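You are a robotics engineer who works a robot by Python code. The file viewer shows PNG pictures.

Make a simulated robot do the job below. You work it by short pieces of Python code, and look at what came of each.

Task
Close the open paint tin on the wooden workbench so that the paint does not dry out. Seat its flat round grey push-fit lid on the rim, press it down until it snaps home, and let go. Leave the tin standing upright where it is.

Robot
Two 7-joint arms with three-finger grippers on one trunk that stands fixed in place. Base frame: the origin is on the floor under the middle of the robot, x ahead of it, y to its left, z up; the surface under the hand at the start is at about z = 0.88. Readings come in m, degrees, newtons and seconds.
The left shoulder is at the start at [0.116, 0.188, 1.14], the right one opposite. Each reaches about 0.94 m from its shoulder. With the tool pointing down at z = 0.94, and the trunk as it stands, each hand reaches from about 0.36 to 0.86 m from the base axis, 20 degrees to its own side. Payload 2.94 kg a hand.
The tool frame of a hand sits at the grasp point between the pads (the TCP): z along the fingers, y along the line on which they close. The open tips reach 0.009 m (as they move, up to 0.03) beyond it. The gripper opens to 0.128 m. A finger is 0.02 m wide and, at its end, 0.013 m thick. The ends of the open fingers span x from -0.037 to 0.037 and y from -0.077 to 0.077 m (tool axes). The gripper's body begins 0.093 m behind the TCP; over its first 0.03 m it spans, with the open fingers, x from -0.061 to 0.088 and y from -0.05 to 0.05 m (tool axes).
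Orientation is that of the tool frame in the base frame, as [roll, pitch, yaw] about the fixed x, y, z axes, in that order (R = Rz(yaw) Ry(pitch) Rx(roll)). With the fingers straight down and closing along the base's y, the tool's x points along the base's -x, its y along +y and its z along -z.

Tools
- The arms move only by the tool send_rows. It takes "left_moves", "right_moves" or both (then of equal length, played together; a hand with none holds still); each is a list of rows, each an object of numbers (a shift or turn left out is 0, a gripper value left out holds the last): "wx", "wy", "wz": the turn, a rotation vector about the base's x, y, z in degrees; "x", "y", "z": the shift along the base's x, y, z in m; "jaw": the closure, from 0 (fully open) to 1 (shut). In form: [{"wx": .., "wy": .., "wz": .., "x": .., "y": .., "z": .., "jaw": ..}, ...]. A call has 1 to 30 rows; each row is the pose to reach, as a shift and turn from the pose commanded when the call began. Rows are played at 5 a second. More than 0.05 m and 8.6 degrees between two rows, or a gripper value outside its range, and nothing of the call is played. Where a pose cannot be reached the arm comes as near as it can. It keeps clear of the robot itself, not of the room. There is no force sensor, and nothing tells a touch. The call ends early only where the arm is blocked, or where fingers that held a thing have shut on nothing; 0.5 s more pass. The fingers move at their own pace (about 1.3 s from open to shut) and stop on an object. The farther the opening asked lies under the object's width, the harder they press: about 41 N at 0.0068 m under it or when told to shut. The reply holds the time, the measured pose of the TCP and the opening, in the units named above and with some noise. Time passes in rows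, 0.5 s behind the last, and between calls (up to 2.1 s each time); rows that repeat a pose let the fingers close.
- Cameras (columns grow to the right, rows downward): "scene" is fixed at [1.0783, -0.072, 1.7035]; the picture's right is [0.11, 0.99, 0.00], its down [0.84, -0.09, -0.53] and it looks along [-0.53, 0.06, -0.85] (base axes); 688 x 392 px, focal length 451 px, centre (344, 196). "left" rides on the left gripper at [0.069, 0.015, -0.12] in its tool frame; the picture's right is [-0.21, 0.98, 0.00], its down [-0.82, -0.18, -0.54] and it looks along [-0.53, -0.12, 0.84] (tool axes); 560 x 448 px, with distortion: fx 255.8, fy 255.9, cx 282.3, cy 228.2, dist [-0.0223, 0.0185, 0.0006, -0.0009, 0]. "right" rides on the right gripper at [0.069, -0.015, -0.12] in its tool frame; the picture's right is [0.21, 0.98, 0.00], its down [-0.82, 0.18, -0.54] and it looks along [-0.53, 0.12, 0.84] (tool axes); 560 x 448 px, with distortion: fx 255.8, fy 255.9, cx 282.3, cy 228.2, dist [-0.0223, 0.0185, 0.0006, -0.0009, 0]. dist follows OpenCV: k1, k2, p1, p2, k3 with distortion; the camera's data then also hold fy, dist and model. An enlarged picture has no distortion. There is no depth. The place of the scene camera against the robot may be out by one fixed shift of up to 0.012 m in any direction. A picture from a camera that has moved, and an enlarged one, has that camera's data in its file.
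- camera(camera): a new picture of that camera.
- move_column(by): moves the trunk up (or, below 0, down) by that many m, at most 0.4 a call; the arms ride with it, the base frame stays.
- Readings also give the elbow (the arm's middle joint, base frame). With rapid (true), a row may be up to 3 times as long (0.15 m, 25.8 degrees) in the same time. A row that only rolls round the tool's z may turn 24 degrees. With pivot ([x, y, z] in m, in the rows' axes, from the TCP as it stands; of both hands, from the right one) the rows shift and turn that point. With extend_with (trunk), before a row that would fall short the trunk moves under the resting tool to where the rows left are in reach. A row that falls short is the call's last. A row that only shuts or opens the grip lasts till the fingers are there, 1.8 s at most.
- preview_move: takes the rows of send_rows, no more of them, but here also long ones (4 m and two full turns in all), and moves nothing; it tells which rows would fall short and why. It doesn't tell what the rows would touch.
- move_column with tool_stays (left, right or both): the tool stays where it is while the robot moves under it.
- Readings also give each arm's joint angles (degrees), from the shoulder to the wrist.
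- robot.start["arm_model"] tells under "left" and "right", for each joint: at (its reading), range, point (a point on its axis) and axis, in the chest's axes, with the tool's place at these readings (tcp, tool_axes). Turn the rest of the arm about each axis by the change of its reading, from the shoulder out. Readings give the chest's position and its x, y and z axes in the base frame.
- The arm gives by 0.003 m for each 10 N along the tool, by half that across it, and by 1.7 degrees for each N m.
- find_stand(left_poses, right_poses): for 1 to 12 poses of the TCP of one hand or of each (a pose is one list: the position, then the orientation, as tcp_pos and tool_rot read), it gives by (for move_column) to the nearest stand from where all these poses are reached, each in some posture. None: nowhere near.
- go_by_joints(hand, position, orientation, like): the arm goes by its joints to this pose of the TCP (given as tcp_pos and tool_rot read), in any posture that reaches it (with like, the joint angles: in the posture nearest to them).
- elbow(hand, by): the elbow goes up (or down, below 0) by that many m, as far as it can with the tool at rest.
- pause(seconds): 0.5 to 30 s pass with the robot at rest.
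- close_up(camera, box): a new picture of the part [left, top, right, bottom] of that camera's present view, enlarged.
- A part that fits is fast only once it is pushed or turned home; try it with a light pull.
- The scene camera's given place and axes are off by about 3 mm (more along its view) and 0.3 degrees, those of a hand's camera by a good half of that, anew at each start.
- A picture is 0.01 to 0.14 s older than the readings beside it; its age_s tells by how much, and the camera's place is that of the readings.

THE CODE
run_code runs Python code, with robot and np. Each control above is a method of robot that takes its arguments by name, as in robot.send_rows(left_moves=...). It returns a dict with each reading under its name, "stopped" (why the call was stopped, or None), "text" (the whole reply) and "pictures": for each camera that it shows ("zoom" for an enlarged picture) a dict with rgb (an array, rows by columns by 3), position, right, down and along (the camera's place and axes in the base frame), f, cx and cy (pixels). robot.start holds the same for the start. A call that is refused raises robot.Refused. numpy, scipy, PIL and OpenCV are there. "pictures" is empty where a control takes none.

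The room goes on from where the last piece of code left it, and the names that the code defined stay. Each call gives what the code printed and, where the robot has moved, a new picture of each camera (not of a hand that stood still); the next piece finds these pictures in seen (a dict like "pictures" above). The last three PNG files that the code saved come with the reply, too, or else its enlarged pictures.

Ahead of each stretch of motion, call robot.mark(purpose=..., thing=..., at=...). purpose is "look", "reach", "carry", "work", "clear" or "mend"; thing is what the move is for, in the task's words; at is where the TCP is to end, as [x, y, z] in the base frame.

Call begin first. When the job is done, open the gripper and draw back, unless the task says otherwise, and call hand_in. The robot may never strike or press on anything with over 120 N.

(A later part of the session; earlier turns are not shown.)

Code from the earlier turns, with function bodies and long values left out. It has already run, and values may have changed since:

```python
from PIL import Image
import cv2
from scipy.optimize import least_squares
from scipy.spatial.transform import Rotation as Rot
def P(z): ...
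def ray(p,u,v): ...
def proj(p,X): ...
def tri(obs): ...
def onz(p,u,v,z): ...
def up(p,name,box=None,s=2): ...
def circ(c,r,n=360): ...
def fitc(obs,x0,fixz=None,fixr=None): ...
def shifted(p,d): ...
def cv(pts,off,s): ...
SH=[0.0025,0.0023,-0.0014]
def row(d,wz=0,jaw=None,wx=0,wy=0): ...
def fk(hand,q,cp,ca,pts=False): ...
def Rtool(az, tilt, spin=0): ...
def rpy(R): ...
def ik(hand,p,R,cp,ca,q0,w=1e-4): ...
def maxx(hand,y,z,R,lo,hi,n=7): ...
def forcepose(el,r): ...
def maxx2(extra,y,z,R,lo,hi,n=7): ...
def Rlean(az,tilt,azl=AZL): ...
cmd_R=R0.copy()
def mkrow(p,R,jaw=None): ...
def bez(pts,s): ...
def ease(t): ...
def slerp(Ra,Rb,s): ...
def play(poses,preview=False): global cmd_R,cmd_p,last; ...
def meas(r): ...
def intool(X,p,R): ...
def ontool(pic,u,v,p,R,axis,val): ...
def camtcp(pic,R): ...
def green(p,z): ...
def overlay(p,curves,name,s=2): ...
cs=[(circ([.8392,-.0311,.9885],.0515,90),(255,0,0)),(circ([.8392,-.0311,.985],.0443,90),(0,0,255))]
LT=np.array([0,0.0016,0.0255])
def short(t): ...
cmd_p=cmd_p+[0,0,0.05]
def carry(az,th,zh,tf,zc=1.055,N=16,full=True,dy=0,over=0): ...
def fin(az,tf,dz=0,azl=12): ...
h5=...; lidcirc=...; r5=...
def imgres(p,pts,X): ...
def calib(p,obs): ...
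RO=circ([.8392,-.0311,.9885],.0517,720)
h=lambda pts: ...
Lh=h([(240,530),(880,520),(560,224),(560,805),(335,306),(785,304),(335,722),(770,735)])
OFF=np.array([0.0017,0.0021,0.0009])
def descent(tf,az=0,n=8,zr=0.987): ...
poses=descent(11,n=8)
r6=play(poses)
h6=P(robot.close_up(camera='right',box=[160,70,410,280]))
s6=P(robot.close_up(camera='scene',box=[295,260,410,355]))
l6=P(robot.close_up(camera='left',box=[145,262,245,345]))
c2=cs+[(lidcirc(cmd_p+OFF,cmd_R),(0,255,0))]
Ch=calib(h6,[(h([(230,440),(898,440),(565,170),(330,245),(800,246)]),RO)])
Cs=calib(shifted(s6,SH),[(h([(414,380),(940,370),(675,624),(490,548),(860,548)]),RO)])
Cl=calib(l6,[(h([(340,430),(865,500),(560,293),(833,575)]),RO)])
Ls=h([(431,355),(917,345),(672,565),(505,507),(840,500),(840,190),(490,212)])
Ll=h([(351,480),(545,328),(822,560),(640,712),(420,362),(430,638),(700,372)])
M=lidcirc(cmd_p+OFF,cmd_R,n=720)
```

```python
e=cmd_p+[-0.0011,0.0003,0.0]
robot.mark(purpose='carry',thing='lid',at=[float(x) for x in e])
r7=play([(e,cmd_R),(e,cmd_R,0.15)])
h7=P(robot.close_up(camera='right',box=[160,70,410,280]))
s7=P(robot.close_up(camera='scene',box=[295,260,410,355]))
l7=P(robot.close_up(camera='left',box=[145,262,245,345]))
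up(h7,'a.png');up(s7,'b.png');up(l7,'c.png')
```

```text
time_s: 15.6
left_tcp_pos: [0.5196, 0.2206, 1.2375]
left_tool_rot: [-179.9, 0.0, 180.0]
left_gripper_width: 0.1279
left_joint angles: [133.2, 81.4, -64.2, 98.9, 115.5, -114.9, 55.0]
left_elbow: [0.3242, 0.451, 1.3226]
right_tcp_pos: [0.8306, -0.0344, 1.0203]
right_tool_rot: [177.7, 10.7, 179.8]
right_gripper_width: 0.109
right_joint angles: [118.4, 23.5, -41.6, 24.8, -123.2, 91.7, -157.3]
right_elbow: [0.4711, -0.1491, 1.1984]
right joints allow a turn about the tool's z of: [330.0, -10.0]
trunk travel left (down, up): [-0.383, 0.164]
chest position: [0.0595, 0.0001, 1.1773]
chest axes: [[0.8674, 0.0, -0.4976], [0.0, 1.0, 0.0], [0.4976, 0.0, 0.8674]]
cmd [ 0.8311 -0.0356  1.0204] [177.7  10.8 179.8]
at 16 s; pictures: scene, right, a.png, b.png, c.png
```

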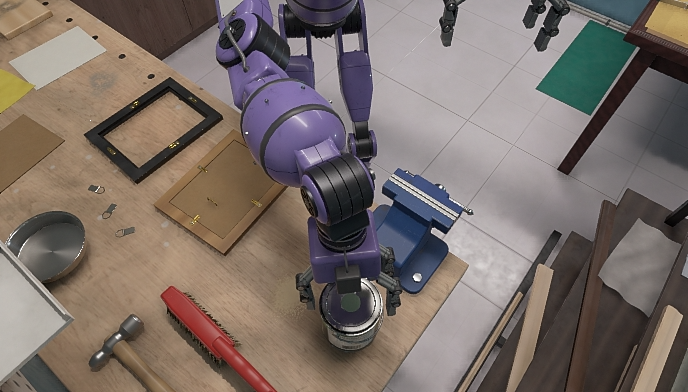

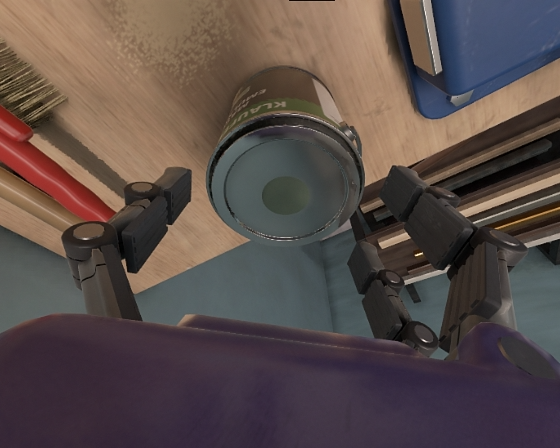

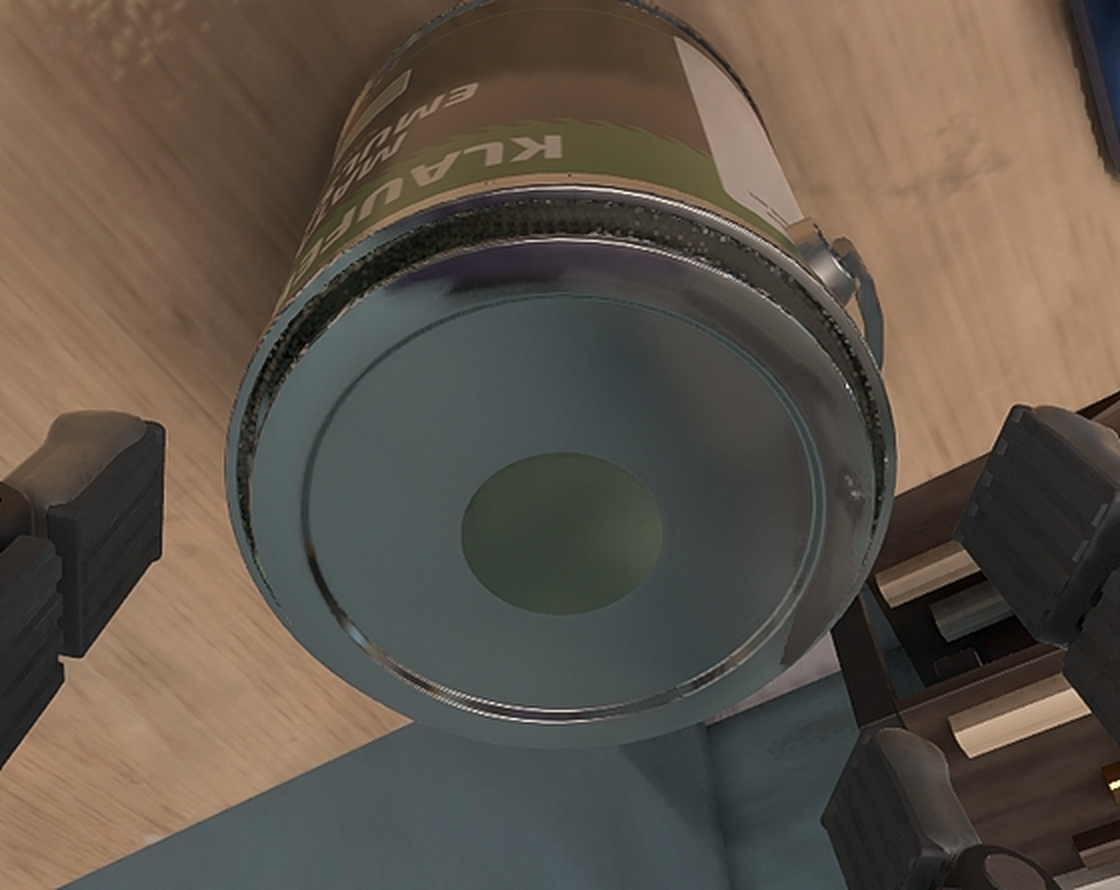

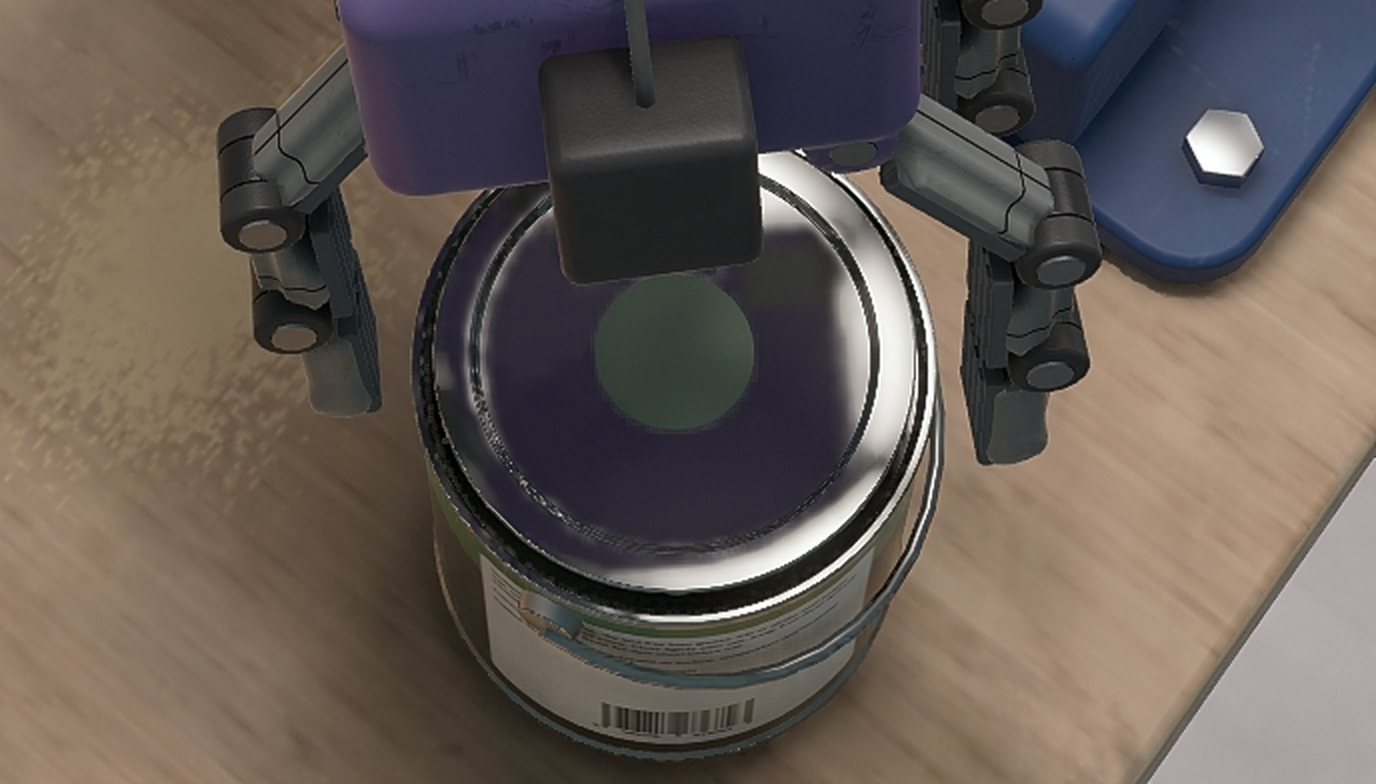

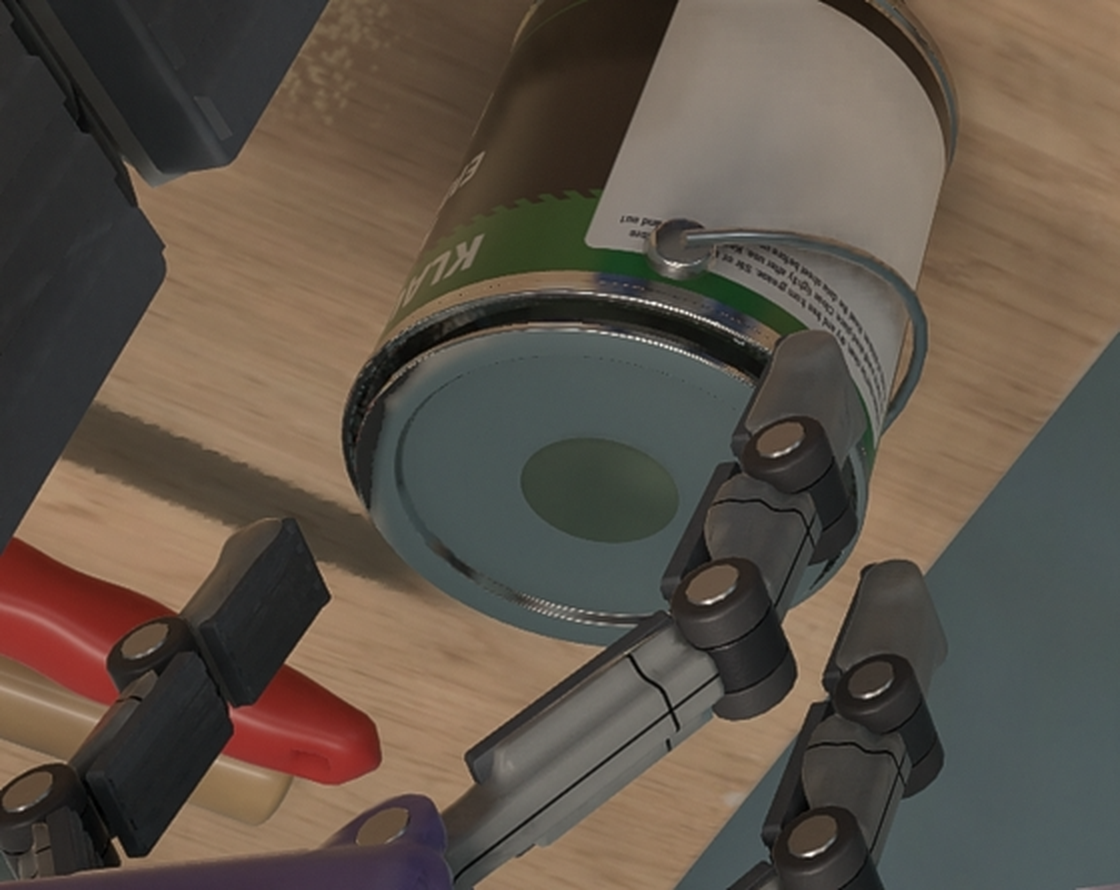

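```python
Ch=calib(h7,[(h([(224,460),(897,460),(560,184),(325,258),(800,261)]),RO)])
Cs=calib(shifted(s7,SH),[(h([(413,370),(940,370),(675,624),(490,548),(860,548)]),RO)])
Cl=calib(l7,[(h([(340,430),(866,500),(560,293),(833,575)]),RO)])
Lh7=h([(251,510),(873,505),(560,236),(560,748),(345,305),(780,305),(345,682),(780,678)])
Ls7=h([(433,355),(917,355),(674,592),(505,524),(845,523),(850,188),(490,200)])
Ll7=h([(367,470),(560,322),(620,645),(440,355),(440,592),(720,358)])
def fitlid(use):
    def X(d): return circ([0,0,0],.047,720)@Rot.from_rotvec([d[3],d[4],0]).as_matrix().T+d[:3]
    s=least_squares(lambda d:np.concatenate([imgres(p,pts,X(d)) for p,pts in use]),[.839,-.031,.99,0,0],x_scale=[1e-3]*3+[.02]*2)
    print(s.x[:3].round(4),np.degrees(s.x[3:]).round(2),s.fun.std().round(5))
fitlid([(Ch,Lh7),(Cs,Ls7),(Cl,Ll7)])
print(tri([(Ch,562/2,535/2),(Cs,674/2,353/2),(Cl,599/2,491/2)]))
```

```text
calib [0.0008 0.0007 0.0007] 0.00032
calib [-0.0001 -0.      0.    ] 0.00026
calib [0.0008 0.0009 0.0002] 0.00017
[ 0.8391 -0.0307  0.993 ] [-0.46 -0.24] 0.00077
(array([ 0.83907634, -0.03117704,  0.99189373]), [array([ 0.0003, -0.0003,  0.0002]), array([-0.0002,  0.0002,  0.0001]), array([-0.0002,  0.0001, -0.0002])])
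at 16 s; pictures: none, as the robot has not moved
```

```python
TP=14.0
RP=Rlean(-78,TP); CT=np.array([0,-0.007,0.031])
OFF2=np.array([0.0012,0.0012,0.001])
def presspose(zc,fwd=0): return np.array([0.8392,-0.0311,zc])+fwd*np.array([np.cos(np.radians(12)),np.sin(np.radians(12)),0])-RP@CT-OFF2
def hop(N=17,zt=0.021,tb=3.5):
    st=cmd_p.copy();e=presspose(1.003);out=[]
    for i in range(1,N+1):
        t=i/N;s=ease(t)
        b=ease(t/0.25)*(1-ease((t-0.55)/0.45))
        k=ease((t-0.06)/0.88)
        out.append((st+(e-st)*s+[0,0,(zt+0.005*(1-s)-0.008*s)*b],Rlean(-78*k,11+(TP-11)*ease(t/0.3)+tb*b),0.15+0.85*np.clip((i-3)/7,0,1)))
    return out
poses=hop()
for p,R,j in poses:
    lo=[]
    for w,zt in ((0.109,0.021),(0.06,0.032),(0,0.032)):
        pts=np.array([[x,y,zt] for x in(-.037,.037) for y in (w/2,w/2+.013)]+[[x,y,zt] for x in(-.01,.01) for y in (-w/2,-w/2-.013)])
        lo.append(round((pts@R.T+p+OFF2)[:,2].min(),4))
    print(p.round(4),round(j,2),lo)
print(short(play(poses+[(presspose(1.003-0.005*i,0.0006*max(0,i-1)),RP) for i in range(1,8)],True)))
```

```text
[ 0.8312 -0.0356  1.0242] 0.15 [np.float64(0.9995), np.float64(0.9877), np.float64(0.9865)]
[ 0.8314 -0.0355  1.0326] 0.15 [np.float64(1.0073), np.float64(0.9956), np.float64(0.994)]
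[ 0.8317 -0.0353  1.0412] 0.15 [np.float64(1.0145), np.float64(1.004), np.float64(1.0018)]
[ 0.832  -0.0352  1.0462] 0.27 [np.float64(1.0176), np.float64(1.0094), np.float64(1.0064)]
[ 0.8324 -0.035   1.0465] 0.39 [np.float64(1.016), np.float64(1.0087), np.float64(1.0069)]
[ 0.8329 -0.0347  1.0465] 0.51 [np.float64(1.0141), np.float64(1.0076), np.float64(1.0076)]
[ 0.8334 -0.0344  1.0465] 0.64 [np.float64(1.0123), np.float64(1.0065), np.float64(1.0084)]
[ 0.834  -0.0342  1.0466] 0.76 [np.float64(1.0106), np.float64(1.0055), np.float64(1.0095)]
[ 0.8345 -0.0339  1.0466] 0.88 [np.float64(1.0092), np.float64(1.0048), np.float64(1.0107)]
[ 0.835  -0.0336  1.0463] 1.0 [np.float64(1.0079), np.float64(1.0039), np.float64(1.0116)]
[ 0.8355 -0.0334  1.0447] 1.0 [np.float64(1.006), np.float64(1.0022), np.float64(1.0105)]
[ 0.836  -0.0331  1.0423] 1.0 [np.float64(1.0039), np.float64(1.0001), np.float64(1.0084)]
[ 0.8364 -0.0329  1.0398] 1.0 [np.float64(1.002), np.float64(0.998), np.float64(1.0061)]
[ 0.8368 -0.0327  1.0375] 1.0 [np.float64(1.0004), np.float64(0.9962), np.float64(1.004)]
[ 0.8371 -0.0326  1.0355] 1.0 [np.float64(0.9992), np.float64(0.9947), np.float64(1.0023)]
[ 0.8372 -0.0325  1.0343] 1.0 [np.float64(0.9984), np.float64(0.9937), np.float64(1.001)]
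[ 0.8373 -0.0324  1.0338] 1.0 [np.float64(0.9981), np.float64(0.9933), np.float64(1.0006)]
every row is in reach
at 16 s; pictures: scene
```

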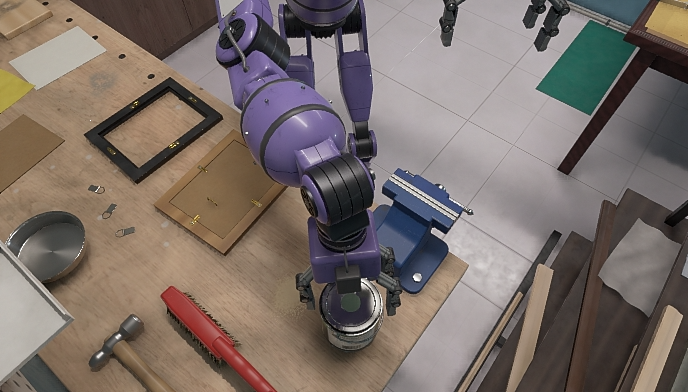

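```python
poses=[(p,R,0.15+0.85*np.clip((i+1-2.5)/6,0,1)) for i,(p,R,j) in enumerate(hop())]
robot.mark(purpose='reach',thing='lid',at=[float(x) for x in presspose(0.995)])
r8=play(poses)
def looks():
    return (P(robot.close_up(camera='right',box=[160,90,410,300])),P(robot.close_up(camera='scene',box=[295,260,410,355])),P(robot.close_up(camera='left',box=[145,262,245,345])))
h8,s8,l8=looks()
up(h8,'a.png');up(s8,'b.png');up(l8,'c.png')
```

```text
time_s: 19.1
left_tcp_pos: [0.5194, 0.2209, 1.2375]
left_tool_rot: [-179.9, 0.0, 180.0]
left_gripper_width: 0.1279
left_joint angles: [133.6, 81.3, -64.0, 98.6, 115.5, -115.3, 55.1]
left_elbow: [0.3282, 0.4508, 1.3206]
right_tcp_pos: [0.8363, -0.0315, 1.0345]
right_tool_rot: [165.9, 0.1, 101.8]
right_gripper_width: 0.0
right_joint angles: [116.7, 23.4, -32.7, 29.7, -132.2, 93.2, -78.2]
right_elbow: [0.4705, -0.1552, 1.1884]
right joints allow a turn about the tool's z of: [250.0, -90.0]
trunk travel left (down, up): [-0.383, 0.164]
chest position: [0.0601, 0.0003, 1.1742]
chest axes: [[0.8658, -0.0001, -0.5003], [0.0, 1.0, -0.0002], [0.5003, 0.0002, 0.8658]]
cmd [ 0.8373 -0.0324  1.0338] [166.   0. 102.]
at 19 s; pictures: scene, right, a.png, b.png, c.png
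```

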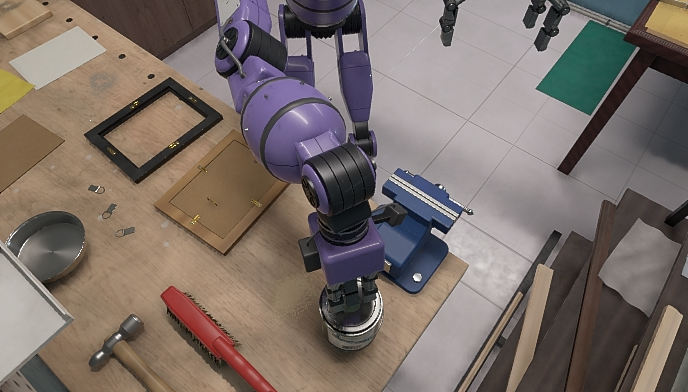

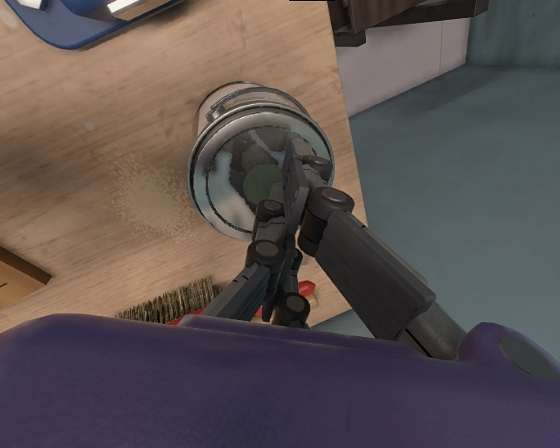

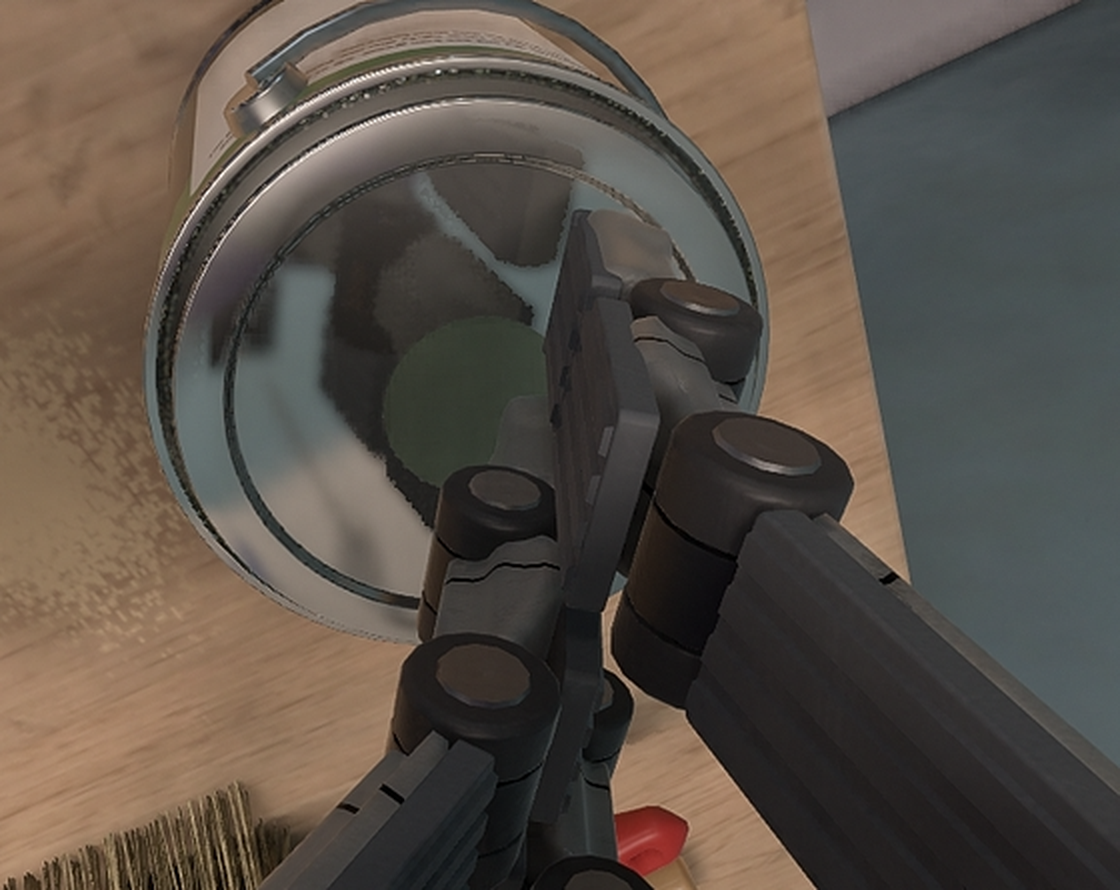

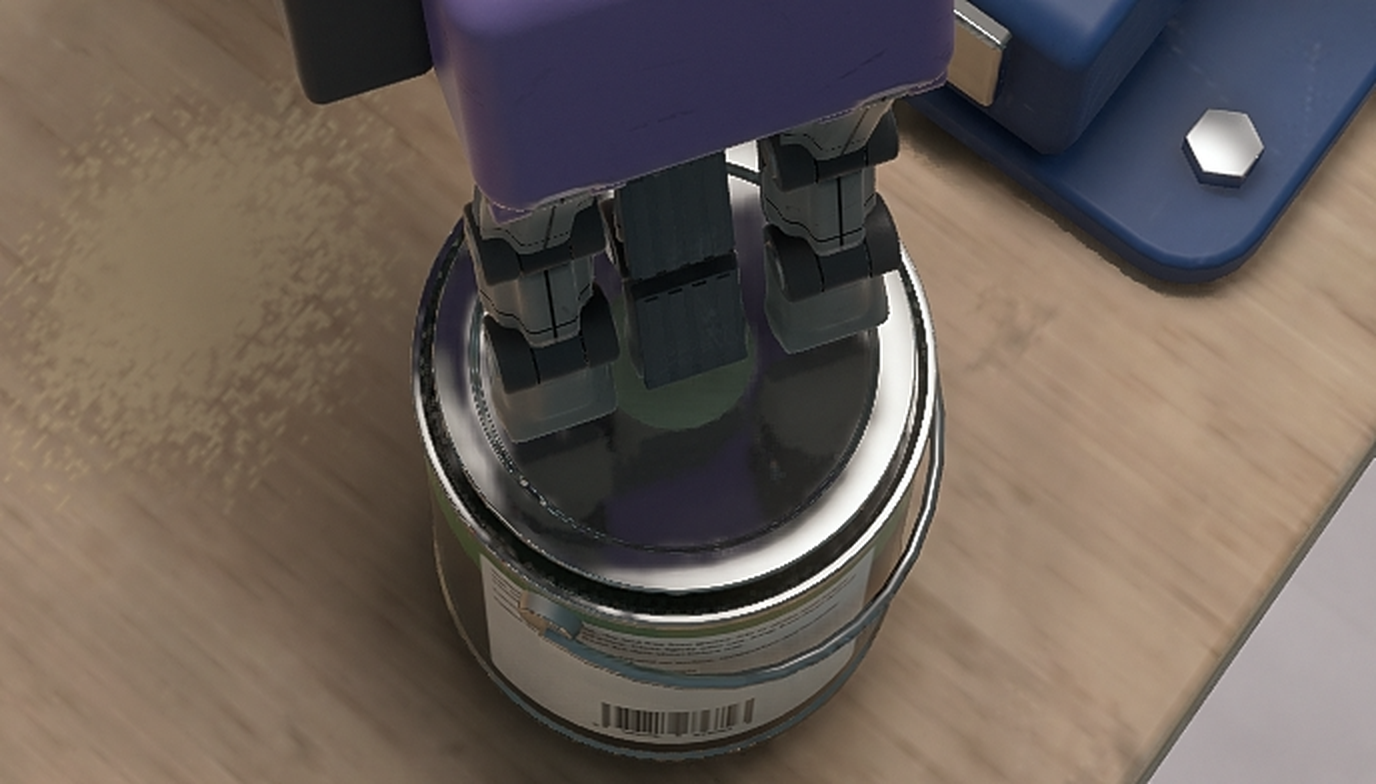

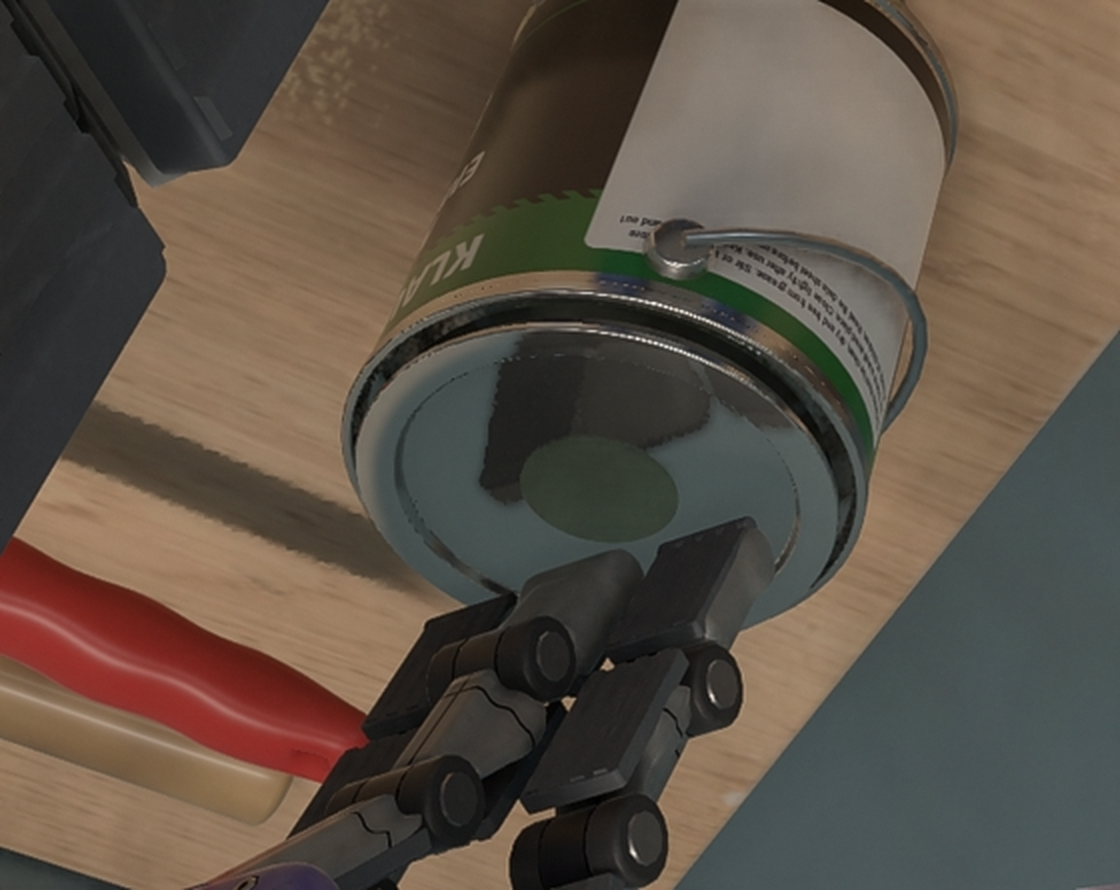

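```python
Ch=calib(h8,[(h([(145,365),(768,335),(470,54),(240,145),(680,130)]),RO)])
Cs=calib(shifted(s8,SH),[(h([(413,370),(940,370),(675,624),(490,548),(860,548)]),RO)])
Cl=calib(l8,[(h([(340,430),(866,500),(560,293),(833,575)]),RO)])
for a,b in (((577,210),(750,517)),((545,345),(660,543))):
    X,e=tri([(Ch,*h(a)),(Cl,*h(b))]);print(X.round(4),e[0],intool(X,cmd_p+OFF2,cmd_R));zt=X[2]
A_,B_=onz(Cs,648/2,390/2,zt),onz(Cs,747/2,357/2,zt)
print(A_,B_,(A_+B_)/2,intool((A_+B_)/2,cmd_p+OFF2,cmd_R))
print('thumb back corner',ontool(Ch,512/2,397/2,cmd_p+OFF2,cmd_R,0,0.01), 'A back',ontool(Ch,665/2,228/2,cmd_p+OFF2,cmd_R,0,0.037),'A pad',ontool(Ch,577/2,210/2,cmd_p+OFF2,cmd_R,0,0.037))
```

```text
calib [ 0.0008  0.0024 -0.0006] 0.00055
calib [-0.0001 -0.      0.    ] 0.00026
calib [0.0008 0.001  0.0001] 0.00017
[0.834  0.0066 1.0094] [0.0001 0.0001 0.    ] [ 0.038  -0.0028  0.0254]
[ 0.8371 -0.0121  1.0099] [-0.0002 -0.0004  0.    ] [ 0.019  -0.0035  0.0248]
[ 0.85200433 -0.03818015  1.00986092] [ 0.84770741 -0.01861342  1.00986092] [ 0.84985587 -0.02839679  1.00986092] [0.0004 0.0053 0.027 ]
thumb back corner [ 0.01   -0.006   0.0269] A back [0.037  0.0096 0.0303] A pad [ 0.037  -0.0026  0.0292]
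at 19 s; pictures: none, as the robot has not moved
```

```python
FW=np.array([np.cos(np.radians(12)),np.sin(np.radians(12)),0]); HOV=cmd_p.copy()
def pp(d): return HOV+[0,0,-d]+FW*(-0.0025*min(1,d/0.008)+0.09*max(0,d-0.012))
poses=[(pp(d),RP) for d in (0.003,0.007,0.011,0.014,0.017,0.020,0.023,0.025,0.026)]
t=play(poses,True);print(t)
if t.startswith('every'):
    robot.mark(purpose='work',thing='lid',at=[float(x) for x in pp(0.017)])
    r9=play(poses)
    h9,s9,l9=looks()
    up(h9,'a.png');up(s9,'b.png');up(l9,'c.png')
```

```text
every row is in reach
time_s: 23.4
left_tcp_pos: [0.5178, 0.2195, 1.2385]
left_tool_rot: [-179.9, 0.1, 180.0]
left_gripper_width: 0.1279
left_joint angles: [133.6, 81.3, -64.0, 98.6, 115.5, -115.3, 55.1]
left_elbow: [0.3282, 0.4508, 1.3206]
right_tcp_pos: [0.8353, -0.0327, 1.0175]
right_tool_rot: [165.4, 0.1, 102.0]
right_gripper_width: 0.0
right_joint angles: [114.1, 24.1, -33.2, 33.2, -132.0, 92.6, -76.8]
right_elbow: [0.472, -0.1633, 1.1682]
right joints allow a turn about the tool's z of: [250.0, -90.0]
trunk travel left (down, up): [-0.383, 0.164]
chest position: [0.057, -0.0003, 1.1763]
chest axes: [[0.8666, 0.0001, -0.4989], [0.0, 1.0, 0.0001], [0.4989, -0.0001, 0.8666]]
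cmd [ 0.8361 -0.0327  1.0078] [166.   0. 102.]
at 23 s; pictures: scene, right, a.png, b.png, c.png
```

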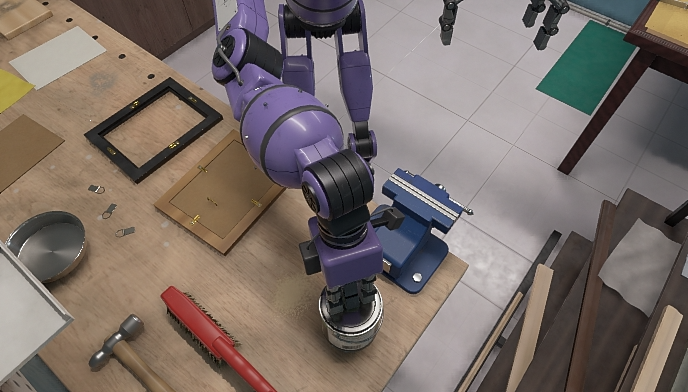

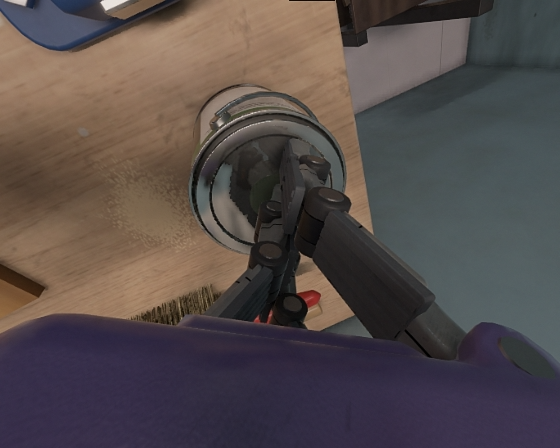

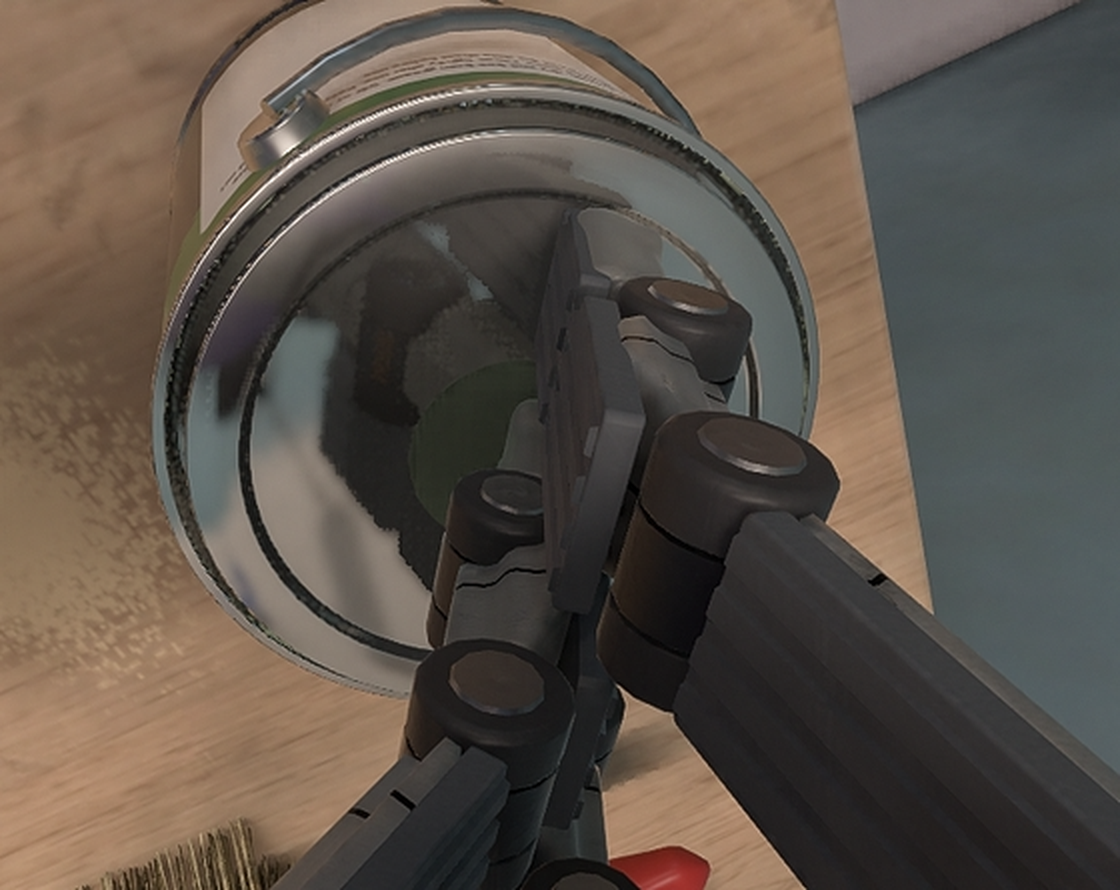

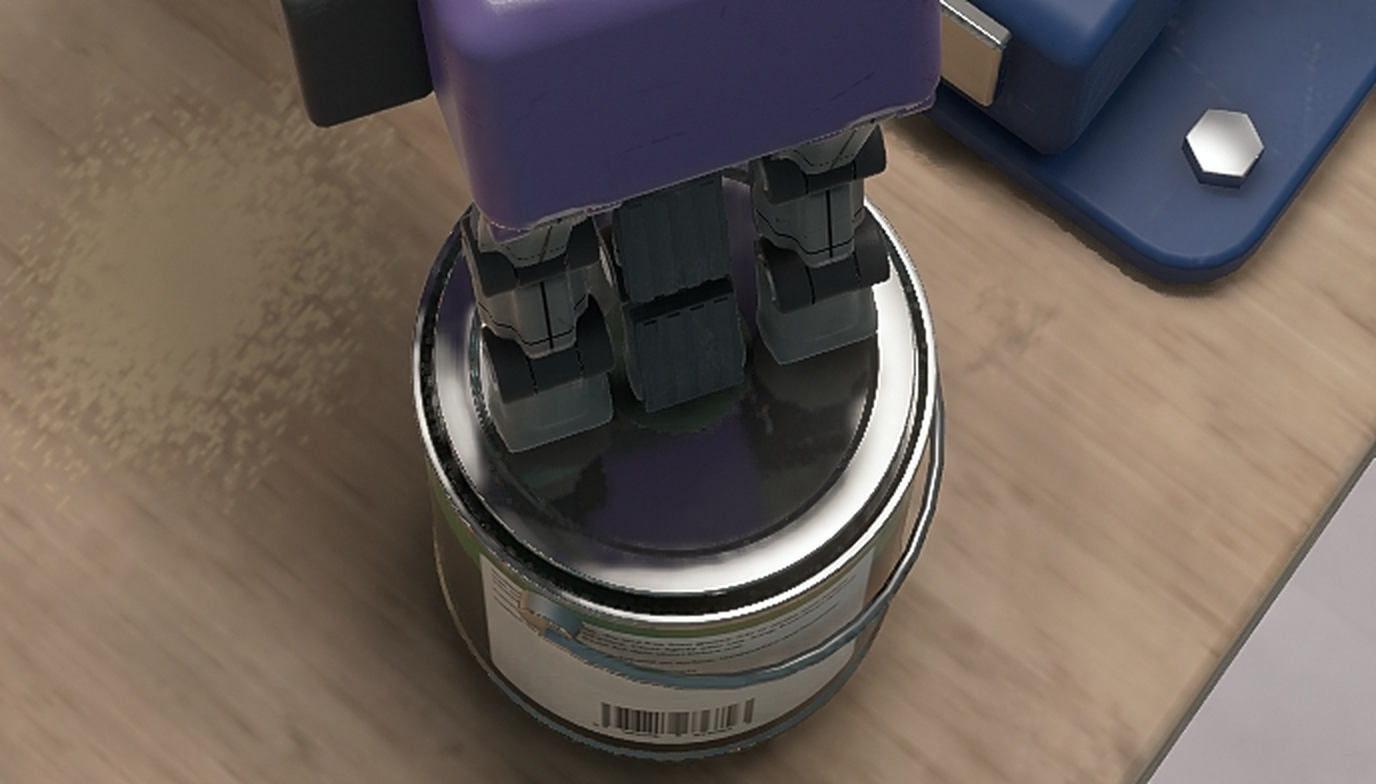

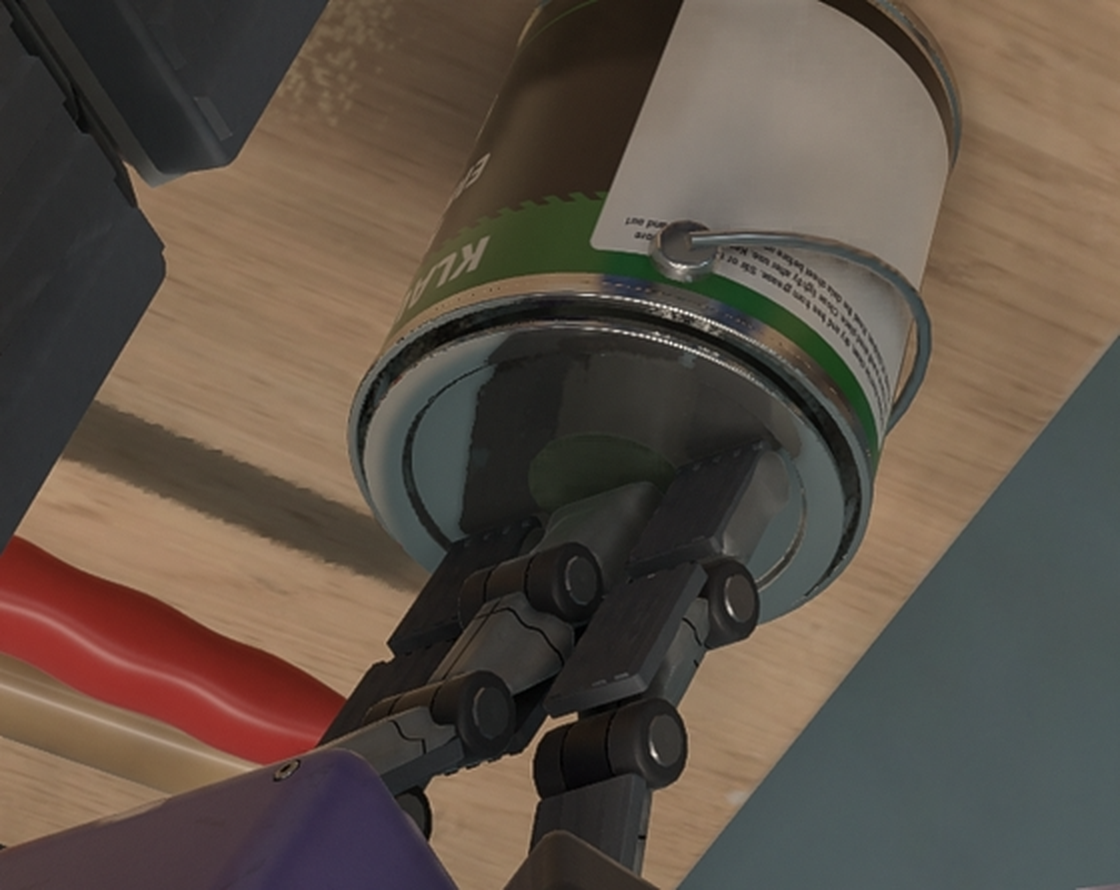

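```python
poses=[(pp(d),RP) for d in (0.028,0.031,0.034,0.036)]
t=play(poses,True);print(t)
if t.startswith('every'):
    robot.mark(purpose='work',thing='lid',at=[float(x) for x in pp(0.020)])
    r10=play(poses)
    h10,s10,l10=looks()
    up(h10,'a.png');up(s10,'b.png');up(l10,'c.png')
```

```text
every row is in reach
time_s: 24.6
left_tcp_pos: [0.5173, 0.2198, 1.2392]
left_tool_rot: [180.0, 0.3, 180.0]
left_gripper_width: 0.1279
left_joint angles: [133.6, 81.3, -64.1, 98.6, 115.5, -115.3, 55.1]
left_elbow: [0.3282, 0.4508, 1.3206]
right_tcp_pos: [0.8358, -0.0325, 1.0171]
right_tool_rot: [164.9, 0.1, 101.9]
right_gripper_width: 0.0
right_joint angles: [113.8, 24.2, -33.4, 33.6, -132.0, 92.0, -76.7]
right_elbow: [0.4715, -0.1656, 1.1678]
right joints allow a turn about the tool's z of: [250.0, -90.0]
trunk travel left (down, up): [-0.383, 0.164]
chest position: [0.0572, -0.0, 1.1752]
chest axes: [[0.8673, 0.0002, -0.4978], [0.0, 1.0, 0.0003], [0.4978, -0.0003, 0.8673]]
cmd [ 0.837  -0.0325  0.9978] [166.   0. 102.]
at 25 s; pictures: scene, a.png, b.png, c.png
```

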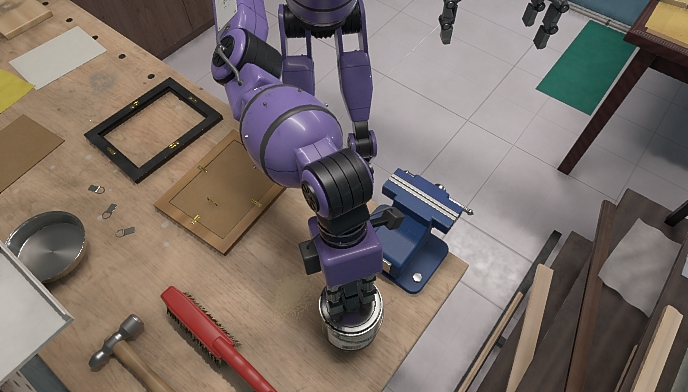

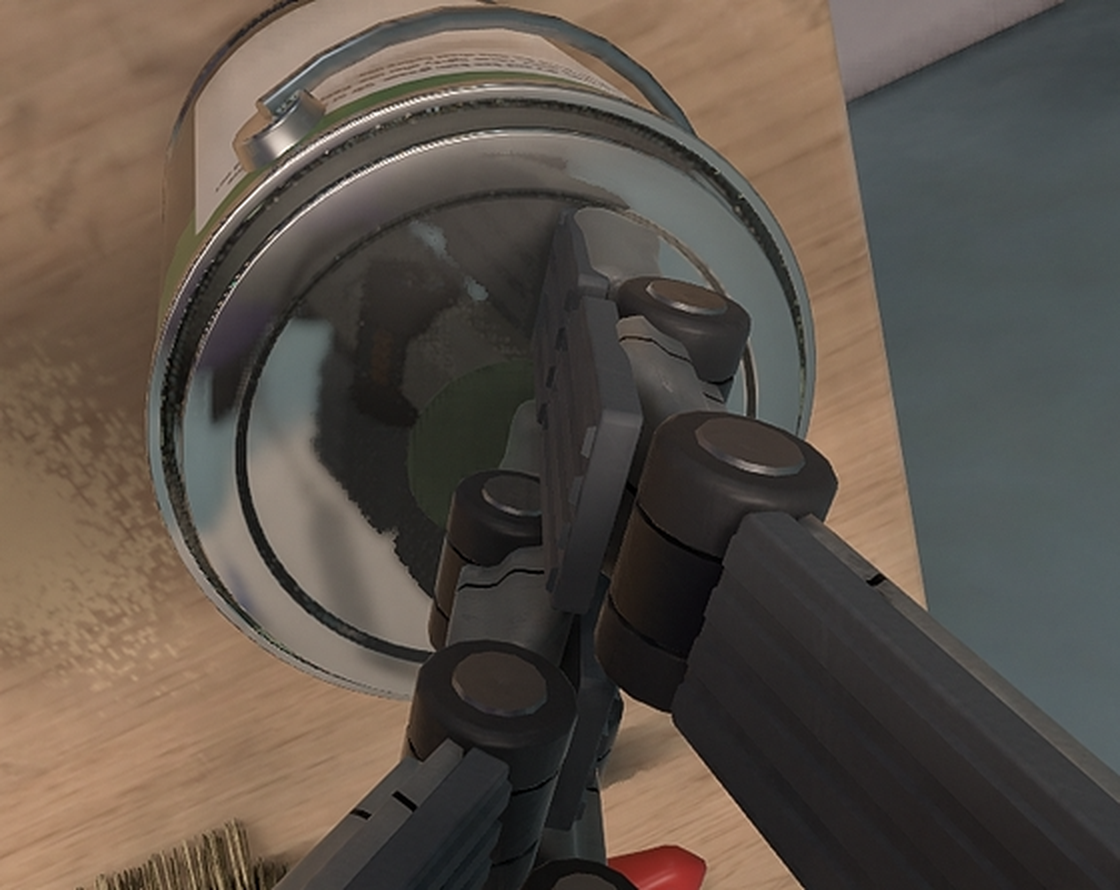

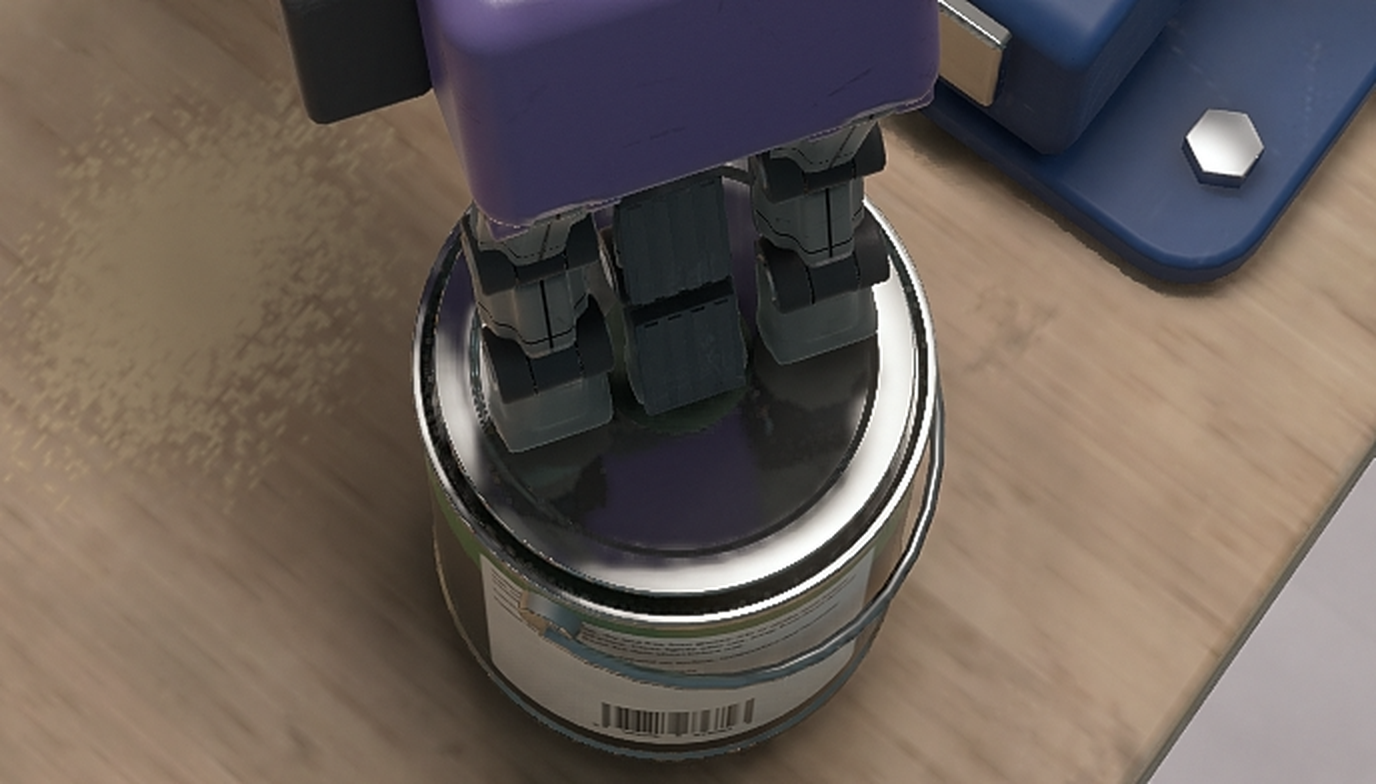

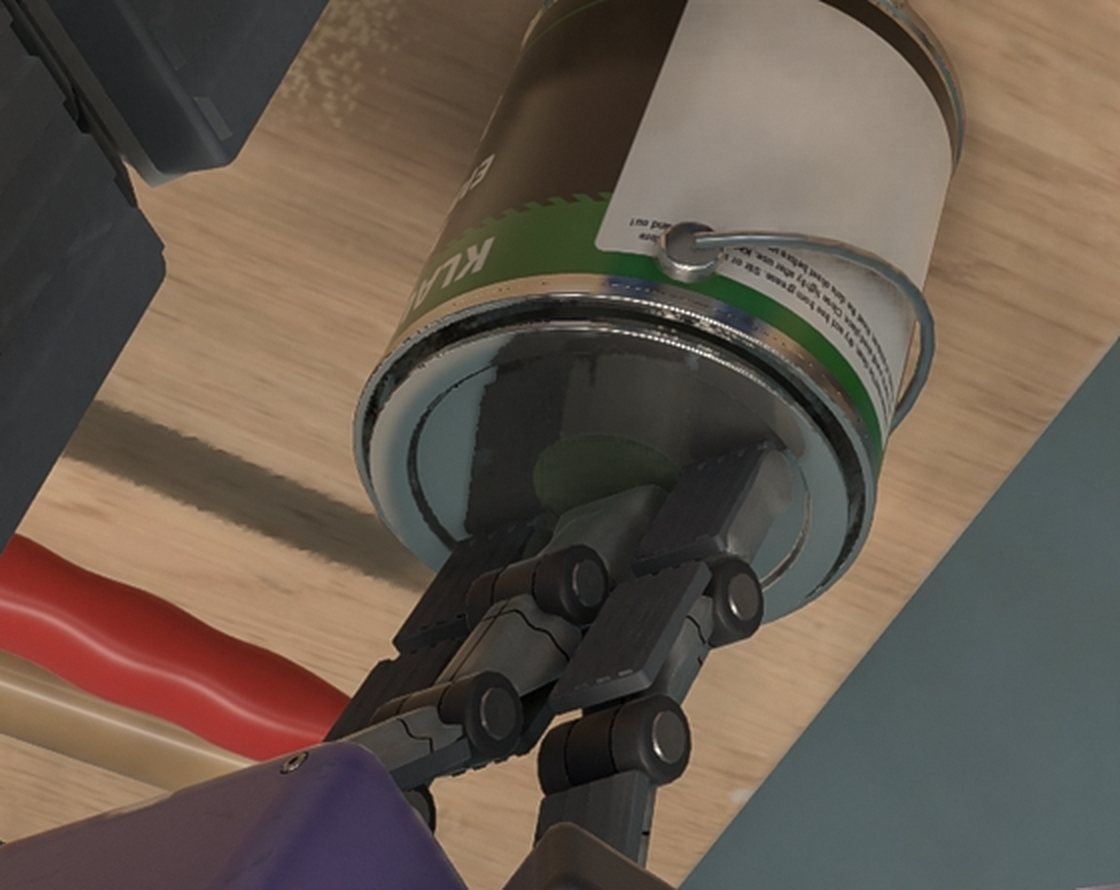

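```python
def gray(p): return cv2.GaussianBlur(cv2.cvtColor(p['rgb'],cv2.COLOR_RGB2GRAY).astype(np.float32),(0,0),0.7)
def align(a,b,poly,mode=cv2.MOTION_TRANSLATION,init=(0,0)):
    m=np.zeros(a['rgb'].shape[:2],np.uint8);cv2.fillPoly(m,[(np.array(poly)/2).astype(np.int32)],1)
    ys,xs=np.nonzero(m);A=gray(a)[ys,xs];B=gray(b)
    from scipy.ndimage import map_coordinates
    def res(d):
        v=map_coordinates(B,[ys+d[1],xs+d[0]],order=1)
        return (v-v.mean())/v.std()-(A-A.mean())/A.std()
    best=min(((np.sum(res((i,j))**2),i,j) for i in range(-9,10) for j in range(-6,7)))
    from scipy.optimize import minimize
    return minimize(lambda d:np.sum(res(d)**2),[best[1]+.1,best[2]+.1],method='Nelder-Mead',options=dict(initial_simplex=np.array(best[1:])+np.array([[0,0],[.5,0],[0,.5]]))).x
body=[(400,310),(450,220),(600,180),(760,230),(860,330),(850,390),(760,300),(600,268),(480,275)]
def strip(ps,name):
    out=[]
    for p in ps:
        d=align(l8,p,body);print('tin shift px',d.round(2))
        im=cv2.warpAffine(p['rgb'],np.float32([[4,0,-4*(d[0]+165)],[0,4,-4*(d[1]+130)]]),(1120,440),flags=cv2.INTER_CUBIC)
        im=np.clip(im*1.6,0,255).astype(np.uint8)
        for y in (124,354): im[y,::6]=(255,0,0)
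        out.append(im)
    Image.fromarray(np.vstack(out)).save(name)
strip([l8,l9,l10],'a.png')
sb=[(440,520),(480,560),(600,630),(760,630),(870,550),(920,520),(860,680),(680,750),(500,680)]
sl=[(480,480),(560,560),(675,596),(800,560),(890,460),(920,350),(870,340),(840,450),(770,520),(675,540),(570,510),(510,450)]
for p in (s9,s10): print('scene tin',align(s8,p,sb).round(2),'lid',align(s8,p,sl).round(2),'px/mm',p['f']/755)
```

```text
tin shift px [0. 0.]
tin shift px [2.72 0.99]
tin shift px [4.89 1.47]
scene tin [0.02 0.03] lid [-0.18  0.72] px/mm 2.4651655629139073
scene tin [0.05 0.04] lid [-0.1   0.67] px/mm 2.4651655629139073
at 25 s; pictures: a.png
```

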